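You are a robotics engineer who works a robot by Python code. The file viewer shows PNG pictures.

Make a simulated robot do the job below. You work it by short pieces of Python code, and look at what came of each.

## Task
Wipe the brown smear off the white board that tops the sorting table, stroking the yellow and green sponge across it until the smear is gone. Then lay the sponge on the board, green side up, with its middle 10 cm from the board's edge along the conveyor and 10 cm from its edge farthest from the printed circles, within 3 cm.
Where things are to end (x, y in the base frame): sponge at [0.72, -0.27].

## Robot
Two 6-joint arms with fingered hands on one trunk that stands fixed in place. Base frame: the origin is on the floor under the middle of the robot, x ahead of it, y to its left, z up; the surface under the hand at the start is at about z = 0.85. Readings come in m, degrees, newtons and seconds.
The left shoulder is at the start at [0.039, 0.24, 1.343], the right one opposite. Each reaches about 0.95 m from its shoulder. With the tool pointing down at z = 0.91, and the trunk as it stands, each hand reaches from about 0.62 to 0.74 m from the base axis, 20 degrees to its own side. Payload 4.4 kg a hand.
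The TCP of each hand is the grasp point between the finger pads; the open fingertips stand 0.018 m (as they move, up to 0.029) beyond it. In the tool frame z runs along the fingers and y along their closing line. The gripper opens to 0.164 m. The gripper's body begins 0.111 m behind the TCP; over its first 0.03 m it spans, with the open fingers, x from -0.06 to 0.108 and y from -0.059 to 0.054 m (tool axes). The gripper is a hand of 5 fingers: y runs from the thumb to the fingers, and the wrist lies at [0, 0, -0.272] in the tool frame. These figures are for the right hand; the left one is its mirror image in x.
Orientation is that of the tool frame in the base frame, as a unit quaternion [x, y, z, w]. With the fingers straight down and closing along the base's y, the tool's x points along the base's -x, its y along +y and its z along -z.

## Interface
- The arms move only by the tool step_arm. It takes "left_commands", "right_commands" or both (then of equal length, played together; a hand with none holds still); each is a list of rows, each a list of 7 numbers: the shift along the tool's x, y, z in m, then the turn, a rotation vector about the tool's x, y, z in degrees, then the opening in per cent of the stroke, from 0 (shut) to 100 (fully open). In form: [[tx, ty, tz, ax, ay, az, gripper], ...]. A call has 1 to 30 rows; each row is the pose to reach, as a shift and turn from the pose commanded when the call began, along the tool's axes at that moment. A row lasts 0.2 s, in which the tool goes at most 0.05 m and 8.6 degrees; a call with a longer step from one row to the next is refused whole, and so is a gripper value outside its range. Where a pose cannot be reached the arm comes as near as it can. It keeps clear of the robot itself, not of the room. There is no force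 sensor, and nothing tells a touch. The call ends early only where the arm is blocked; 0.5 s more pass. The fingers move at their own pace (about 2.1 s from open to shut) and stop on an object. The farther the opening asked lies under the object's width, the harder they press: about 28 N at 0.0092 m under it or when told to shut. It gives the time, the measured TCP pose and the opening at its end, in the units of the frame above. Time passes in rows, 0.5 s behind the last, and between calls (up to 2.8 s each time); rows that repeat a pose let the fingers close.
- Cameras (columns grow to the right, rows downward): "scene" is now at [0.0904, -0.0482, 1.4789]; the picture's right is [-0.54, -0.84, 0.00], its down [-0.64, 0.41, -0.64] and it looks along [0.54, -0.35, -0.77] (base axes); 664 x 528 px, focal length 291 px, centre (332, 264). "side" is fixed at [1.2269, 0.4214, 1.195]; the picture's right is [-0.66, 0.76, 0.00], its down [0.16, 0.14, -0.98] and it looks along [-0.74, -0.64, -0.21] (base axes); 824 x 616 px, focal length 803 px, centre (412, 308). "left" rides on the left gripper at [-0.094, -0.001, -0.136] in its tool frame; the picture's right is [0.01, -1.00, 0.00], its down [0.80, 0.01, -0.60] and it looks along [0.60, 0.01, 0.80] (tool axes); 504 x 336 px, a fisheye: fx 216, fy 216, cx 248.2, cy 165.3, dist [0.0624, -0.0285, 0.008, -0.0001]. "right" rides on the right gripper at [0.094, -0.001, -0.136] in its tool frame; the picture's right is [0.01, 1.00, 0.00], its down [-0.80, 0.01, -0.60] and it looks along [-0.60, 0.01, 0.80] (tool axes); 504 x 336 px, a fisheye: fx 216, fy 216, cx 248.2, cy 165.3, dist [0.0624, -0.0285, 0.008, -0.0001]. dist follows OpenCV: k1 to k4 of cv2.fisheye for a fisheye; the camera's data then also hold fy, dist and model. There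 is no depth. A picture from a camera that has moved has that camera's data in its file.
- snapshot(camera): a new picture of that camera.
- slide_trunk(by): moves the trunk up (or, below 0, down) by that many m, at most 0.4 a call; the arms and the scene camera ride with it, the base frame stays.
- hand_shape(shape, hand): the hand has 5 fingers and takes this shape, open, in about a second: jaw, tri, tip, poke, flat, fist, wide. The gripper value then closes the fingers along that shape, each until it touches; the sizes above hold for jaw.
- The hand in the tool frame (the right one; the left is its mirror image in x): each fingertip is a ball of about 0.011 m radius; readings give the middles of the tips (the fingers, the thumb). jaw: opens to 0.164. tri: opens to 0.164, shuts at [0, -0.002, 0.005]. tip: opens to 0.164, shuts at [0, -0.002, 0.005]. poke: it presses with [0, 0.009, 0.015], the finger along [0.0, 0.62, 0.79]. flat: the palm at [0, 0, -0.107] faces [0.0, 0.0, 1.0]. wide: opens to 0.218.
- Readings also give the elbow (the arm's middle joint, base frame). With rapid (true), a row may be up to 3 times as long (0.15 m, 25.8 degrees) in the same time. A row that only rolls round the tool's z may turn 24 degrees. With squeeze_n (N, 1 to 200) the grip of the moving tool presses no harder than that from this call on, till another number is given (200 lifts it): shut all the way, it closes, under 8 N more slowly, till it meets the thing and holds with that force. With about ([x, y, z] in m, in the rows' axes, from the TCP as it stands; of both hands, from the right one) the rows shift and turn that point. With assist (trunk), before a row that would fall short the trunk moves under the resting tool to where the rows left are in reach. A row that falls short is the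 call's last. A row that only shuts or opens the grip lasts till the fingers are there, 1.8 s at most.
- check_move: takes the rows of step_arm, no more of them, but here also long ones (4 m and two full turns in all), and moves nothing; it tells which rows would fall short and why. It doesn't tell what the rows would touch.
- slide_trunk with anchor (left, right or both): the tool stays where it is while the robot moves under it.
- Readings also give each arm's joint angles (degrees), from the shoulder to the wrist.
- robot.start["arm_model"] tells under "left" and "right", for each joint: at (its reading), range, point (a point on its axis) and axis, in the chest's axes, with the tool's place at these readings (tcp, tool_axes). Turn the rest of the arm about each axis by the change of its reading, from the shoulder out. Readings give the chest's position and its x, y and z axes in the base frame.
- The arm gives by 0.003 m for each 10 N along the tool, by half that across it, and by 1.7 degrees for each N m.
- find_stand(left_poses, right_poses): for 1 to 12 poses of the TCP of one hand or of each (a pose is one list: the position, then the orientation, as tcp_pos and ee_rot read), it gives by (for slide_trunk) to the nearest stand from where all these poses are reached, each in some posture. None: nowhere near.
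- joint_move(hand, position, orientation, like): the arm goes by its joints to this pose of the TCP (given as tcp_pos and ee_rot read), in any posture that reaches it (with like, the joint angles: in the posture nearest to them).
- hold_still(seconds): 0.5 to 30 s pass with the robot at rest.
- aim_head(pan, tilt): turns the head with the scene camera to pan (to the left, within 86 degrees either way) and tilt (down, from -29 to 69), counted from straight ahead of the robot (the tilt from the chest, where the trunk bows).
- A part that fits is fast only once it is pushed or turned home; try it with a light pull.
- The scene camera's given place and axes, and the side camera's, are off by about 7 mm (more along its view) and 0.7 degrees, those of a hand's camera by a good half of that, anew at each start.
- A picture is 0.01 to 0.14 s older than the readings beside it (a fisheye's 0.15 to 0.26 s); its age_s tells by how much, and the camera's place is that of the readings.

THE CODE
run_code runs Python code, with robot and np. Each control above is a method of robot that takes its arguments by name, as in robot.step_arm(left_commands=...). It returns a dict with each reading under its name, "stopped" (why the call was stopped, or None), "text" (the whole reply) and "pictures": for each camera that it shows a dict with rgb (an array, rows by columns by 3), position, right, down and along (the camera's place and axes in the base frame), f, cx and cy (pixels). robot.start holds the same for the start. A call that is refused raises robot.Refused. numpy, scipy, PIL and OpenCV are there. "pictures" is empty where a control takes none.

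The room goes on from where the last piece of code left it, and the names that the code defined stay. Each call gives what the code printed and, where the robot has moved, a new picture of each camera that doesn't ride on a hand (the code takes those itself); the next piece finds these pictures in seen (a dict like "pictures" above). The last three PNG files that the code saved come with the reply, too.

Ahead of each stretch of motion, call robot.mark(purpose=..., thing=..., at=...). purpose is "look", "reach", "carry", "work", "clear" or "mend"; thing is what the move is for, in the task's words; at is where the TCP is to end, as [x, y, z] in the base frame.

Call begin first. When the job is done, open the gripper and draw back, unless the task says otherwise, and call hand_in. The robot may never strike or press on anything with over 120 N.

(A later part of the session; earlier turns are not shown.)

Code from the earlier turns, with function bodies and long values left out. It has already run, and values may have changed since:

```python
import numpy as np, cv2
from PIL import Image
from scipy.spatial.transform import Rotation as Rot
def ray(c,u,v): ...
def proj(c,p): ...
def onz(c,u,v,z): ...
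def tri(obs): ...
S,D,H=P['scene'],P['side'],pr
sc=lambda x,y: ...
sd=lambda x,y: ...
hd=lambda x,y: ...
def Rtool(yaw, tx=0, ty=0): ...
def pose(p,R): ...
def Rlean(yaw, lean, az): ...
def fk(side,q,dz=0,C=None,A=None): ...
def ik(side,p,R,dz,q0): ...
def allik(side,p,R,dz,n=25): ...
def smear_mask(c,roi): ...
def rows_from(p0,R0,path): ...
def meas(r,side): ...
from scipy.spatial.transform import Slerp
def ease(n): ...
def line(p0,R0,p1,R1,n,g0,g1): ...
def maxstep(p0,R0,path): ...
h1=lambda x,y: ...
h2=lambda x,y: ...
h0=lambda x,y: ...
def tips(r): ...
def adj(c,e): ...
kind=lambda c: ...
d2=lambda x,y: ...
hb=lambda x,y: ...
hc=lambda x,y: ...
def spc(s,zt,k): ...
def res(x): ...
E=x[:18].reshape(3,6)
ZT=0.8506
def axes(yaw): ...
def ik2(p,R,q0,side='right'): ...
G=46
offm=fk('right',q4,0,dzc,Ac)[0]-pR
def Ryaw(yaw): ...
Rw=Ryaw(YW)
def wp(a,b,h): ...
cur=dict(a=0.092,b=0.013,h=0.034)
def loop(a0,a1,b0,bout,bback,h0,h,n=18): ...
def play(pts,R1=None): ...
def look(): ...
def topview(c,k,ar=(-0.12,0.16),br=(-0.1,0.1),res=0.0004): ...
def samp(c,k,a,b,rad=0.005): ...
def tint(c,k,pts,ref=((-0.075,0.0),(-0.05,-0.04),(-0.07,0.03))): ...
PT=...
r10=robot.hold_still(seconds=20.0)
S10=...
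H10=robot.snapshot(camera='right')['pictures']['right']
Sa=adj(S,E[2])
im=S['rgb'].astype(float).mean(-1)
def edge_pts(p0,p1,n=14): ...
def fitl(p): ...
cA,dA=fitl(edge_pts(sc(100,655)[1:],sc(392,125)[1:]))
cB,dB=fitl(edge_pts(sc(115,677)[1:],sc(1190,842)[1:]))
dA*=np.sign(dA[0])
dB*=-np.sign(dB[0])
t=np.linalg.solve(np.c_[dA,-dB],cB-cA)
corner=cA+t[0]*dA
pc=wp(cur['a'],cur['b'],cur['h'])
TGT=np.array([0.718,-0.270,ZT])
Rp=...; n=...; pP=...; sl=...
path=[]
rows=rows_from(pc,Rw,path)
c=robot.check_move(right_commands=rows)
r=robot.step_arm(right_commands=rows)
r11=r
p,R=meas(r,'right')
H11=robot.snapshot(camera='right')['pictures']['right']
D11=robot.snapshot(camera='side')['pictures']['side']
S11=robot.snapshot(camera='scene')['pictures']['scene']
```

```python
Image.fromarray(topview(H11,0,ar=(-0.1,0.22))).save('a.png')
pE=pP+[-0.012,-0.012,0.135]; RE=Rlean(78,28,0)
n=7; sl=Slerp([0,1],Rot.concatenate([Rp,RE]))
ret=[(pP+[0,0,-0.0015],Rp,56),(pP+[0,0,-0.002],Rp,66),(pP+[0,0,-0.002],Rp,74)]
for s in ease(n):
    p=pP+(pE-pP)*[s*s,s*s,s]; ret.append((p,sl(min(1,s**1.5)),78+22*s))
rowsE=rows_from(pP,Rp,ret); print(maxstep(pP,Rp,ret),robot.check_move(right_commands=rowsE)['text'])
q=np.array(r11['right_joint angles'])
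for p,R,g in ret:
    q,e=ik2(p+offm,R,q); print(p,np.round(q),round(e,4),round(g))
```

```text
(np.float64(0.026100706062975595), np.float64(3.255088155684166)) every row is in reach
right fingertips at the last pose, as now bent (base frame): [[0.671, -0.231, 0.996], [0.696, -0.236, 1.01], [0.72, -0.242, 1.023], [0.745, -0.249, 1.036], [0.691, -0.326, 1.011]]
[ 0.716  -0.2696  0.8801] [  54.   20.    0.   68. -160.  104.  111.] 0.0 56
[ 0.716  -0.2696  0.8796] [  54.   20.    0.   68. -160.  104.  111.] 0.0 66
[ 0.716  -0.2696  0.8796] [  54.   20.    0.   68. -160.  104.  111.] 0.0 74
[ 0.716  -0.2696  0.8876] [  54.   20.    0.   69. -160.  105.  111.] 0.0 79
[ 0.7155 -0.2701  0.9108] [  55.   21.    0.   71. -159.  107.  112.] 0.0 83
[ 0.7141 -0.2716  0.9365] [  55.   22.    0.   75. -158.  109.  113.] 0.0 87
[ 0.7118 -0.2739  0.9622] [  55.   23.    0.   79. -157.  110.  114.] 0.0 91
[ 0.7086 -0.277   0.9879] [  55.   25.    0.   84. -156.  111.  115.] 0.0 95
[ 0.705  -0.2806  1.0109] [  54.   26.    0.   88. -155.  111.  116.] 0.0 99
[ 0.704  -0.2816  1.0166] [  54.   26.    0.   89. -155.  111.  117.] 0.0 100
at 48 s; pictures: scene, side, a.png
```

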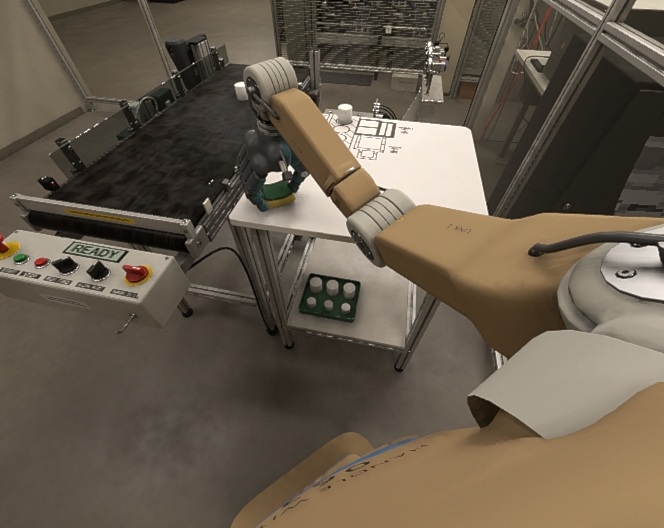

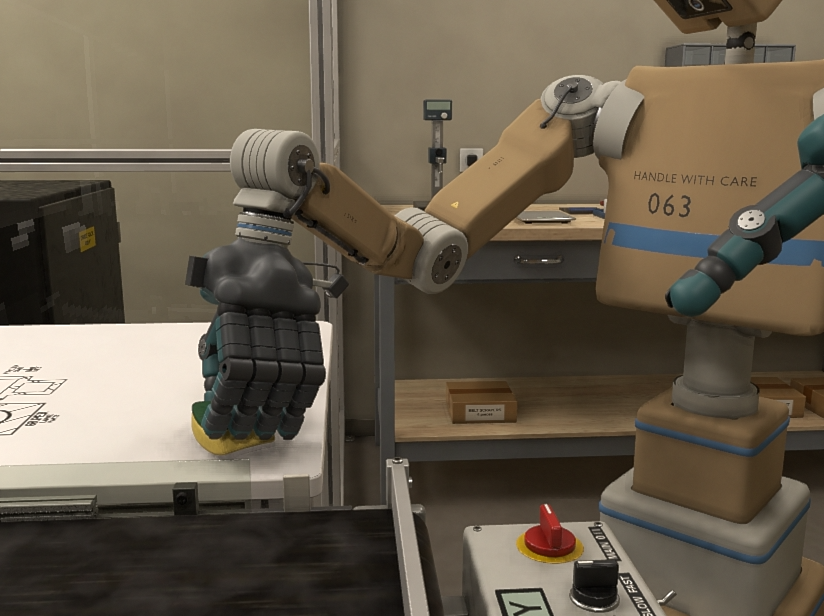

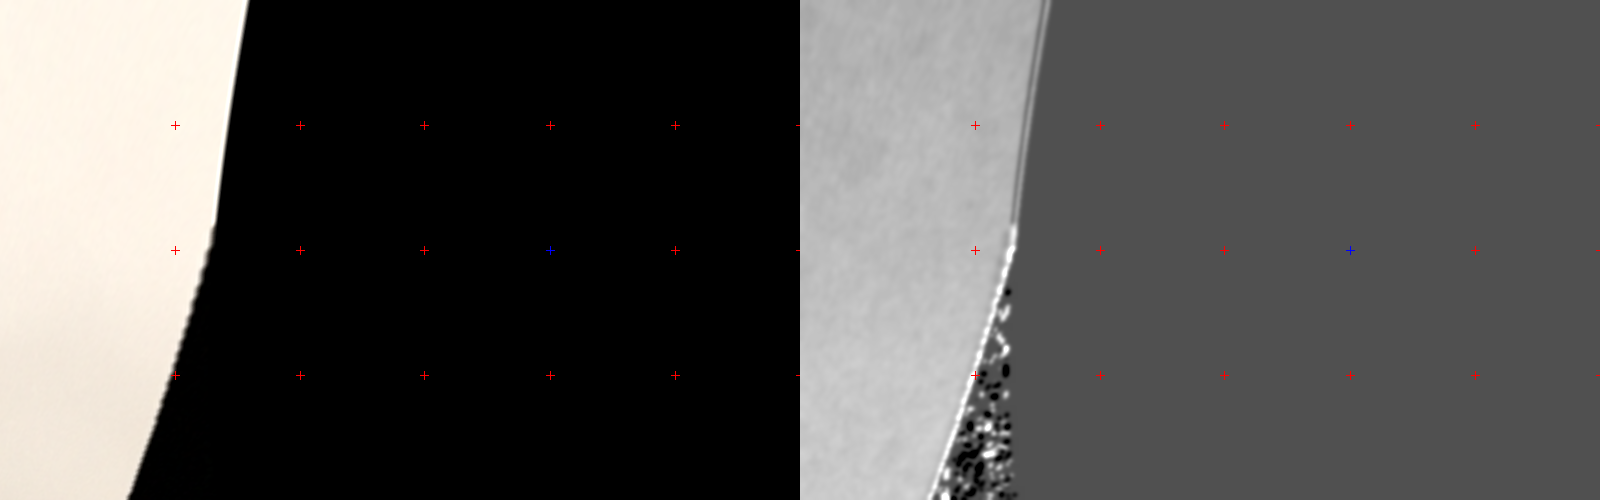

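```python
robot.mark(purpose='clear',thing='yellow and green sponge',at=[float(v) for v in pE])
r=robot.step_arm(right_commands=rowsE); r12=r; print(r['text'],r['stopped'])
H12=robot.snapshot(camera='right')['pictures']['right']; D12=robot.snapshot(camera='side')['pictures']['side']; S12=robot.snapshot(camera='scene')['pictures']['scene']
Image.fromarray(H12['rgb']).resize((1512,1008),Image.LANCZOS).save('a.png')
Image.fromarray(D12['rgb'][300:520,40:360]).resize((1280,880),Image.BICUBIC).save('b.png')
Image.fromarray(np.vstack([topview(S12,2,ar=(-0.12,0.18)),topview(D12,1,ar=(-0.12,0.18))])).save('c.png')
```

```text
t: 52.2
left_tcp_pos: [0.6557, 0.2954, 1.0705]
left_ee_rot: [0.003, 0.923, -0.003, 0.385]
left_grip_width: 0.1637
left_shape: jaw
left_fingertips: [[-0.0433, 0.0926, 0.006], [-0.0141, 0.0925, 0.006], [0.0145, 0.0931, 0.0062], [0.0435, 0.0924, 0.0055], [-0.0004, -0.0971, 0.0029]]
left_joint angles: [42.9, 35.9, 0.0, 114.5, 31.7, -105.1, 114.0]
left_elbow: [0.2892, 0.417, 1.0111]
right_tcp_pos: [0.696, -0.2814, 1.0199]
right_ee_rot: [0.101, 0.964, 0.023, 0.244]
right_grip_width: 0.163
right_shape: tri
right_fingertips: [[0.0424, 0.0933, 0.0066], [0.014, 0.0936, 0.0058], [-0.0146, 0.0926, 0.0063], [-0.0425, 0.0925, 0.0067], [0.0002, -0.0969, 0.0033]]
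right_joint angles: [52.8, 26.9, 0.0, 92.1, -154.5, 112.1, 117.3]
right_elbow: [0.3361, -0.35, 1.0307]
right joints allow a turn about the tool's z of: [50.0, -280.0]
trunk travel left (down, up): [-0.448, 0.294]
chest position: [0.0179, -0.0001, 1.195]
chest axes: [[0.9991, 0.0, -0.0428], [0.0, 1.0, -0.0003], [0.0428, 0.0003, 0.9991]]
head pan, tilt: [-32.9, 49.6] None
at 52 s; pictures: scene, side, a.png, b.png, c.png
```

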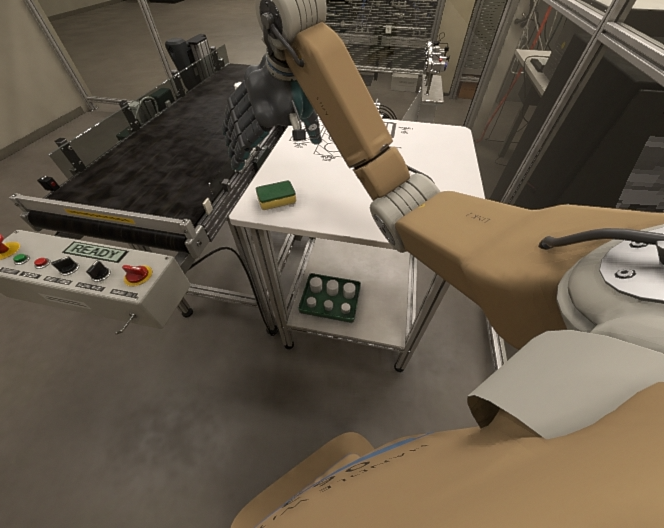

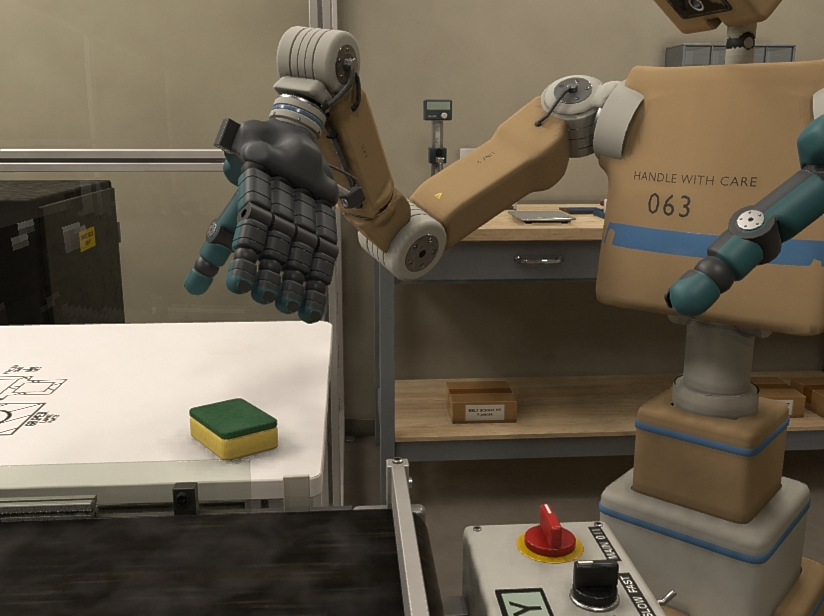

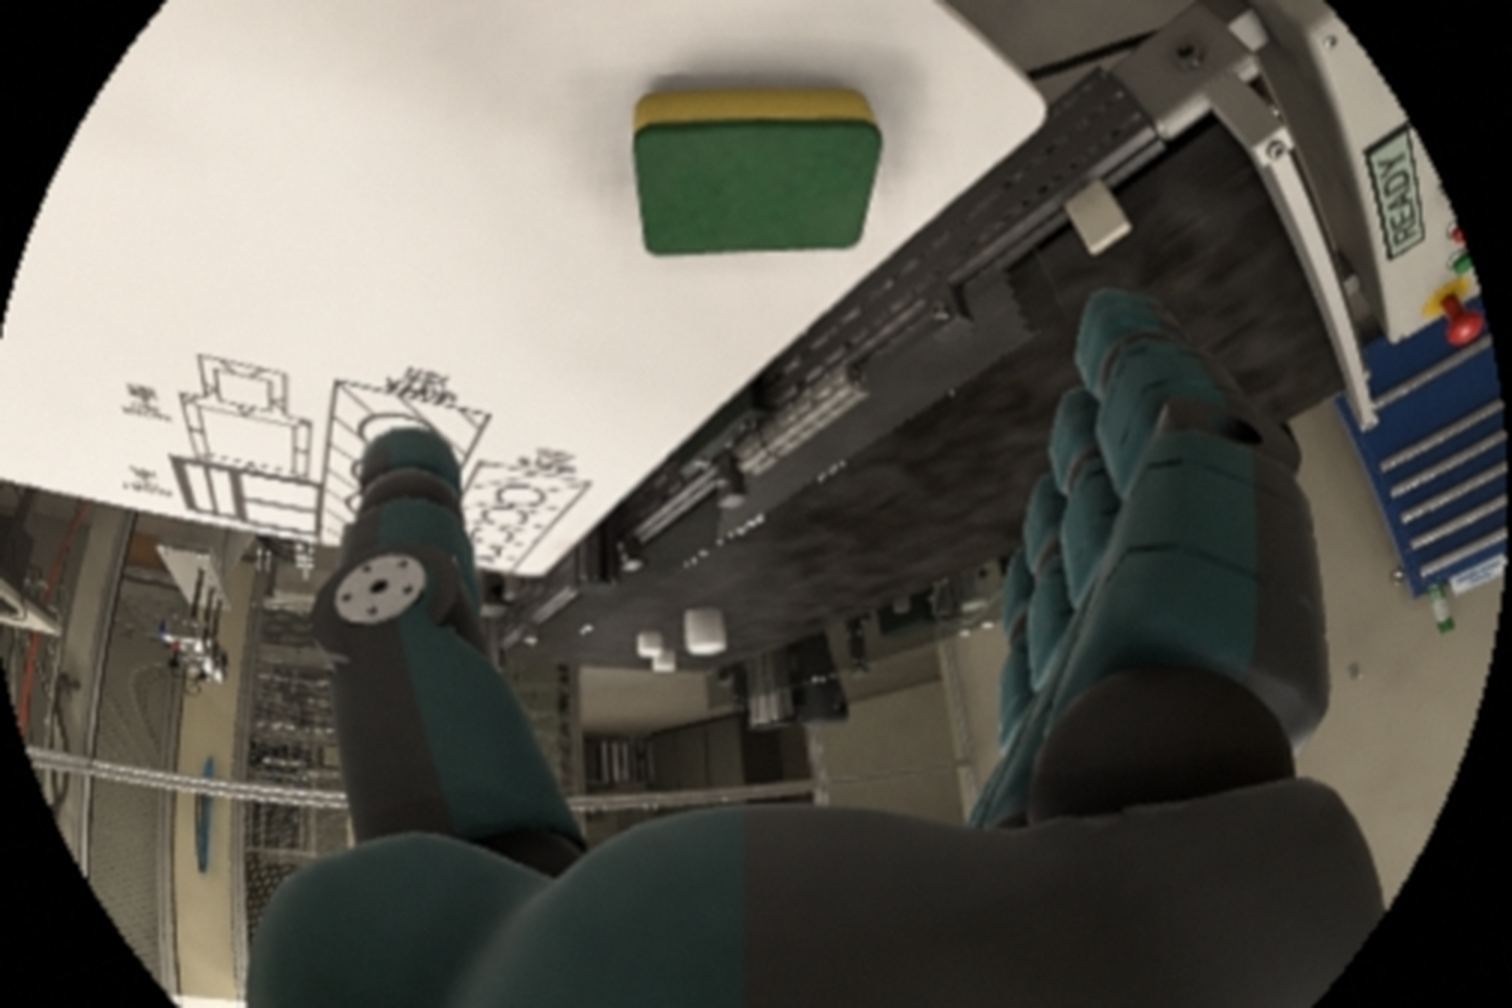

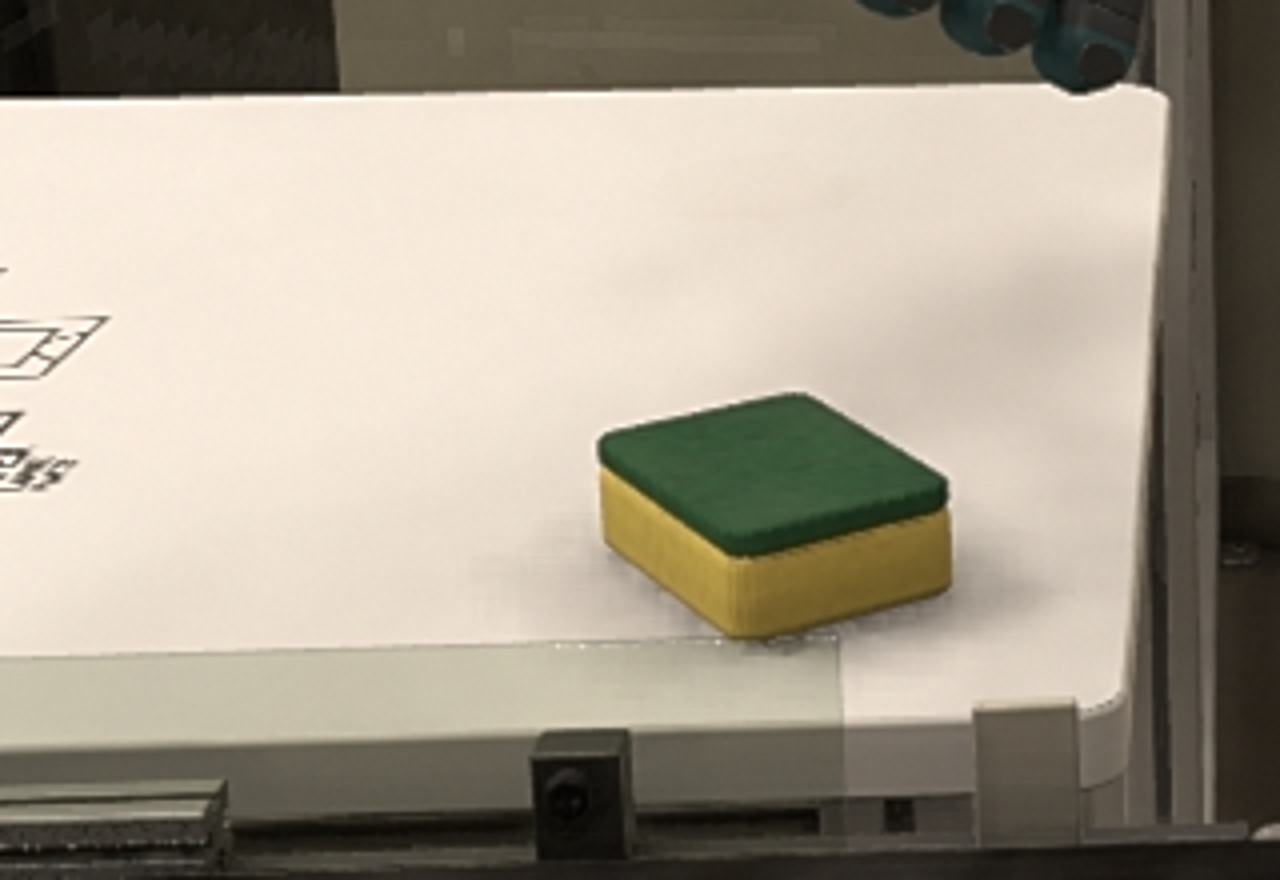

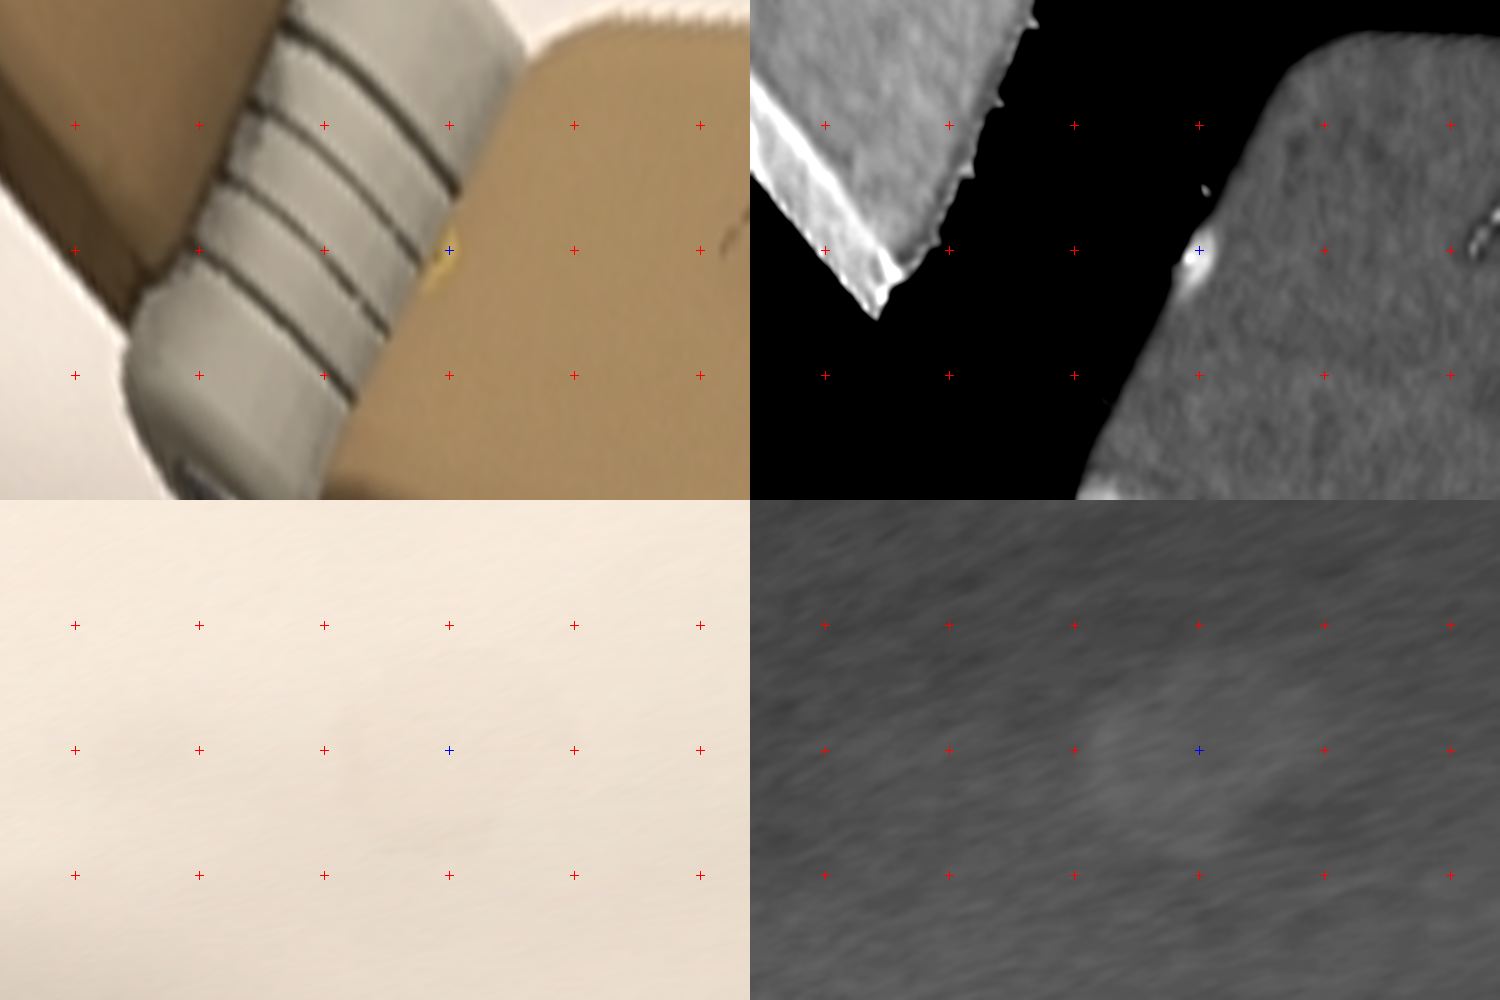

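```python
zt=ZT+0.0305
Da=adj(D12,E[1]); Ha=adj(H12,E[0])
cs=np.array([onz(Da,40+u/4-.5,300+v/4-.5,zt) for u,v in ((590,438),(802,388),(955,482),(738,538))])
ch=np.array([onz(Ha,u/3-.5,v/3-.5,zt) for u,v in ((632,129),(885,124),(861,247),(645,256))])
for c in (cs.mean(0),ch.mean(0)):
    d=c[:2]-corner; print(c,'from near edge',d@dA,'from conveyor edge',d@dB,'to target',np.linalg.norm(c[:2]-[0.72,-0.27]))
print('tint now',tint(D12,1,PT),'at start',tint(D,1,PT[2:4]))
```

```text
[ 0.7188 -0.2672  0.8811] from near edge 0.10088760539227229 from conveyor edge 0.09627761767965734 to target 0.0030737678820596213
[ 0.7147 -0.2688  0.8811] from near edge 0.09910978417438589 from conveyor edge 0.1002956822401525 to target 0.005406424729283171
tint now [0.0054 0.0071 0.0077 0.01   0.0137 0.0125 0.0095 0.013 ] at start [0.568  0.5566]
at 52 s; pictures: none, as the robot has not moved
```

Request:
hand_in()

```text
Handed in.
```

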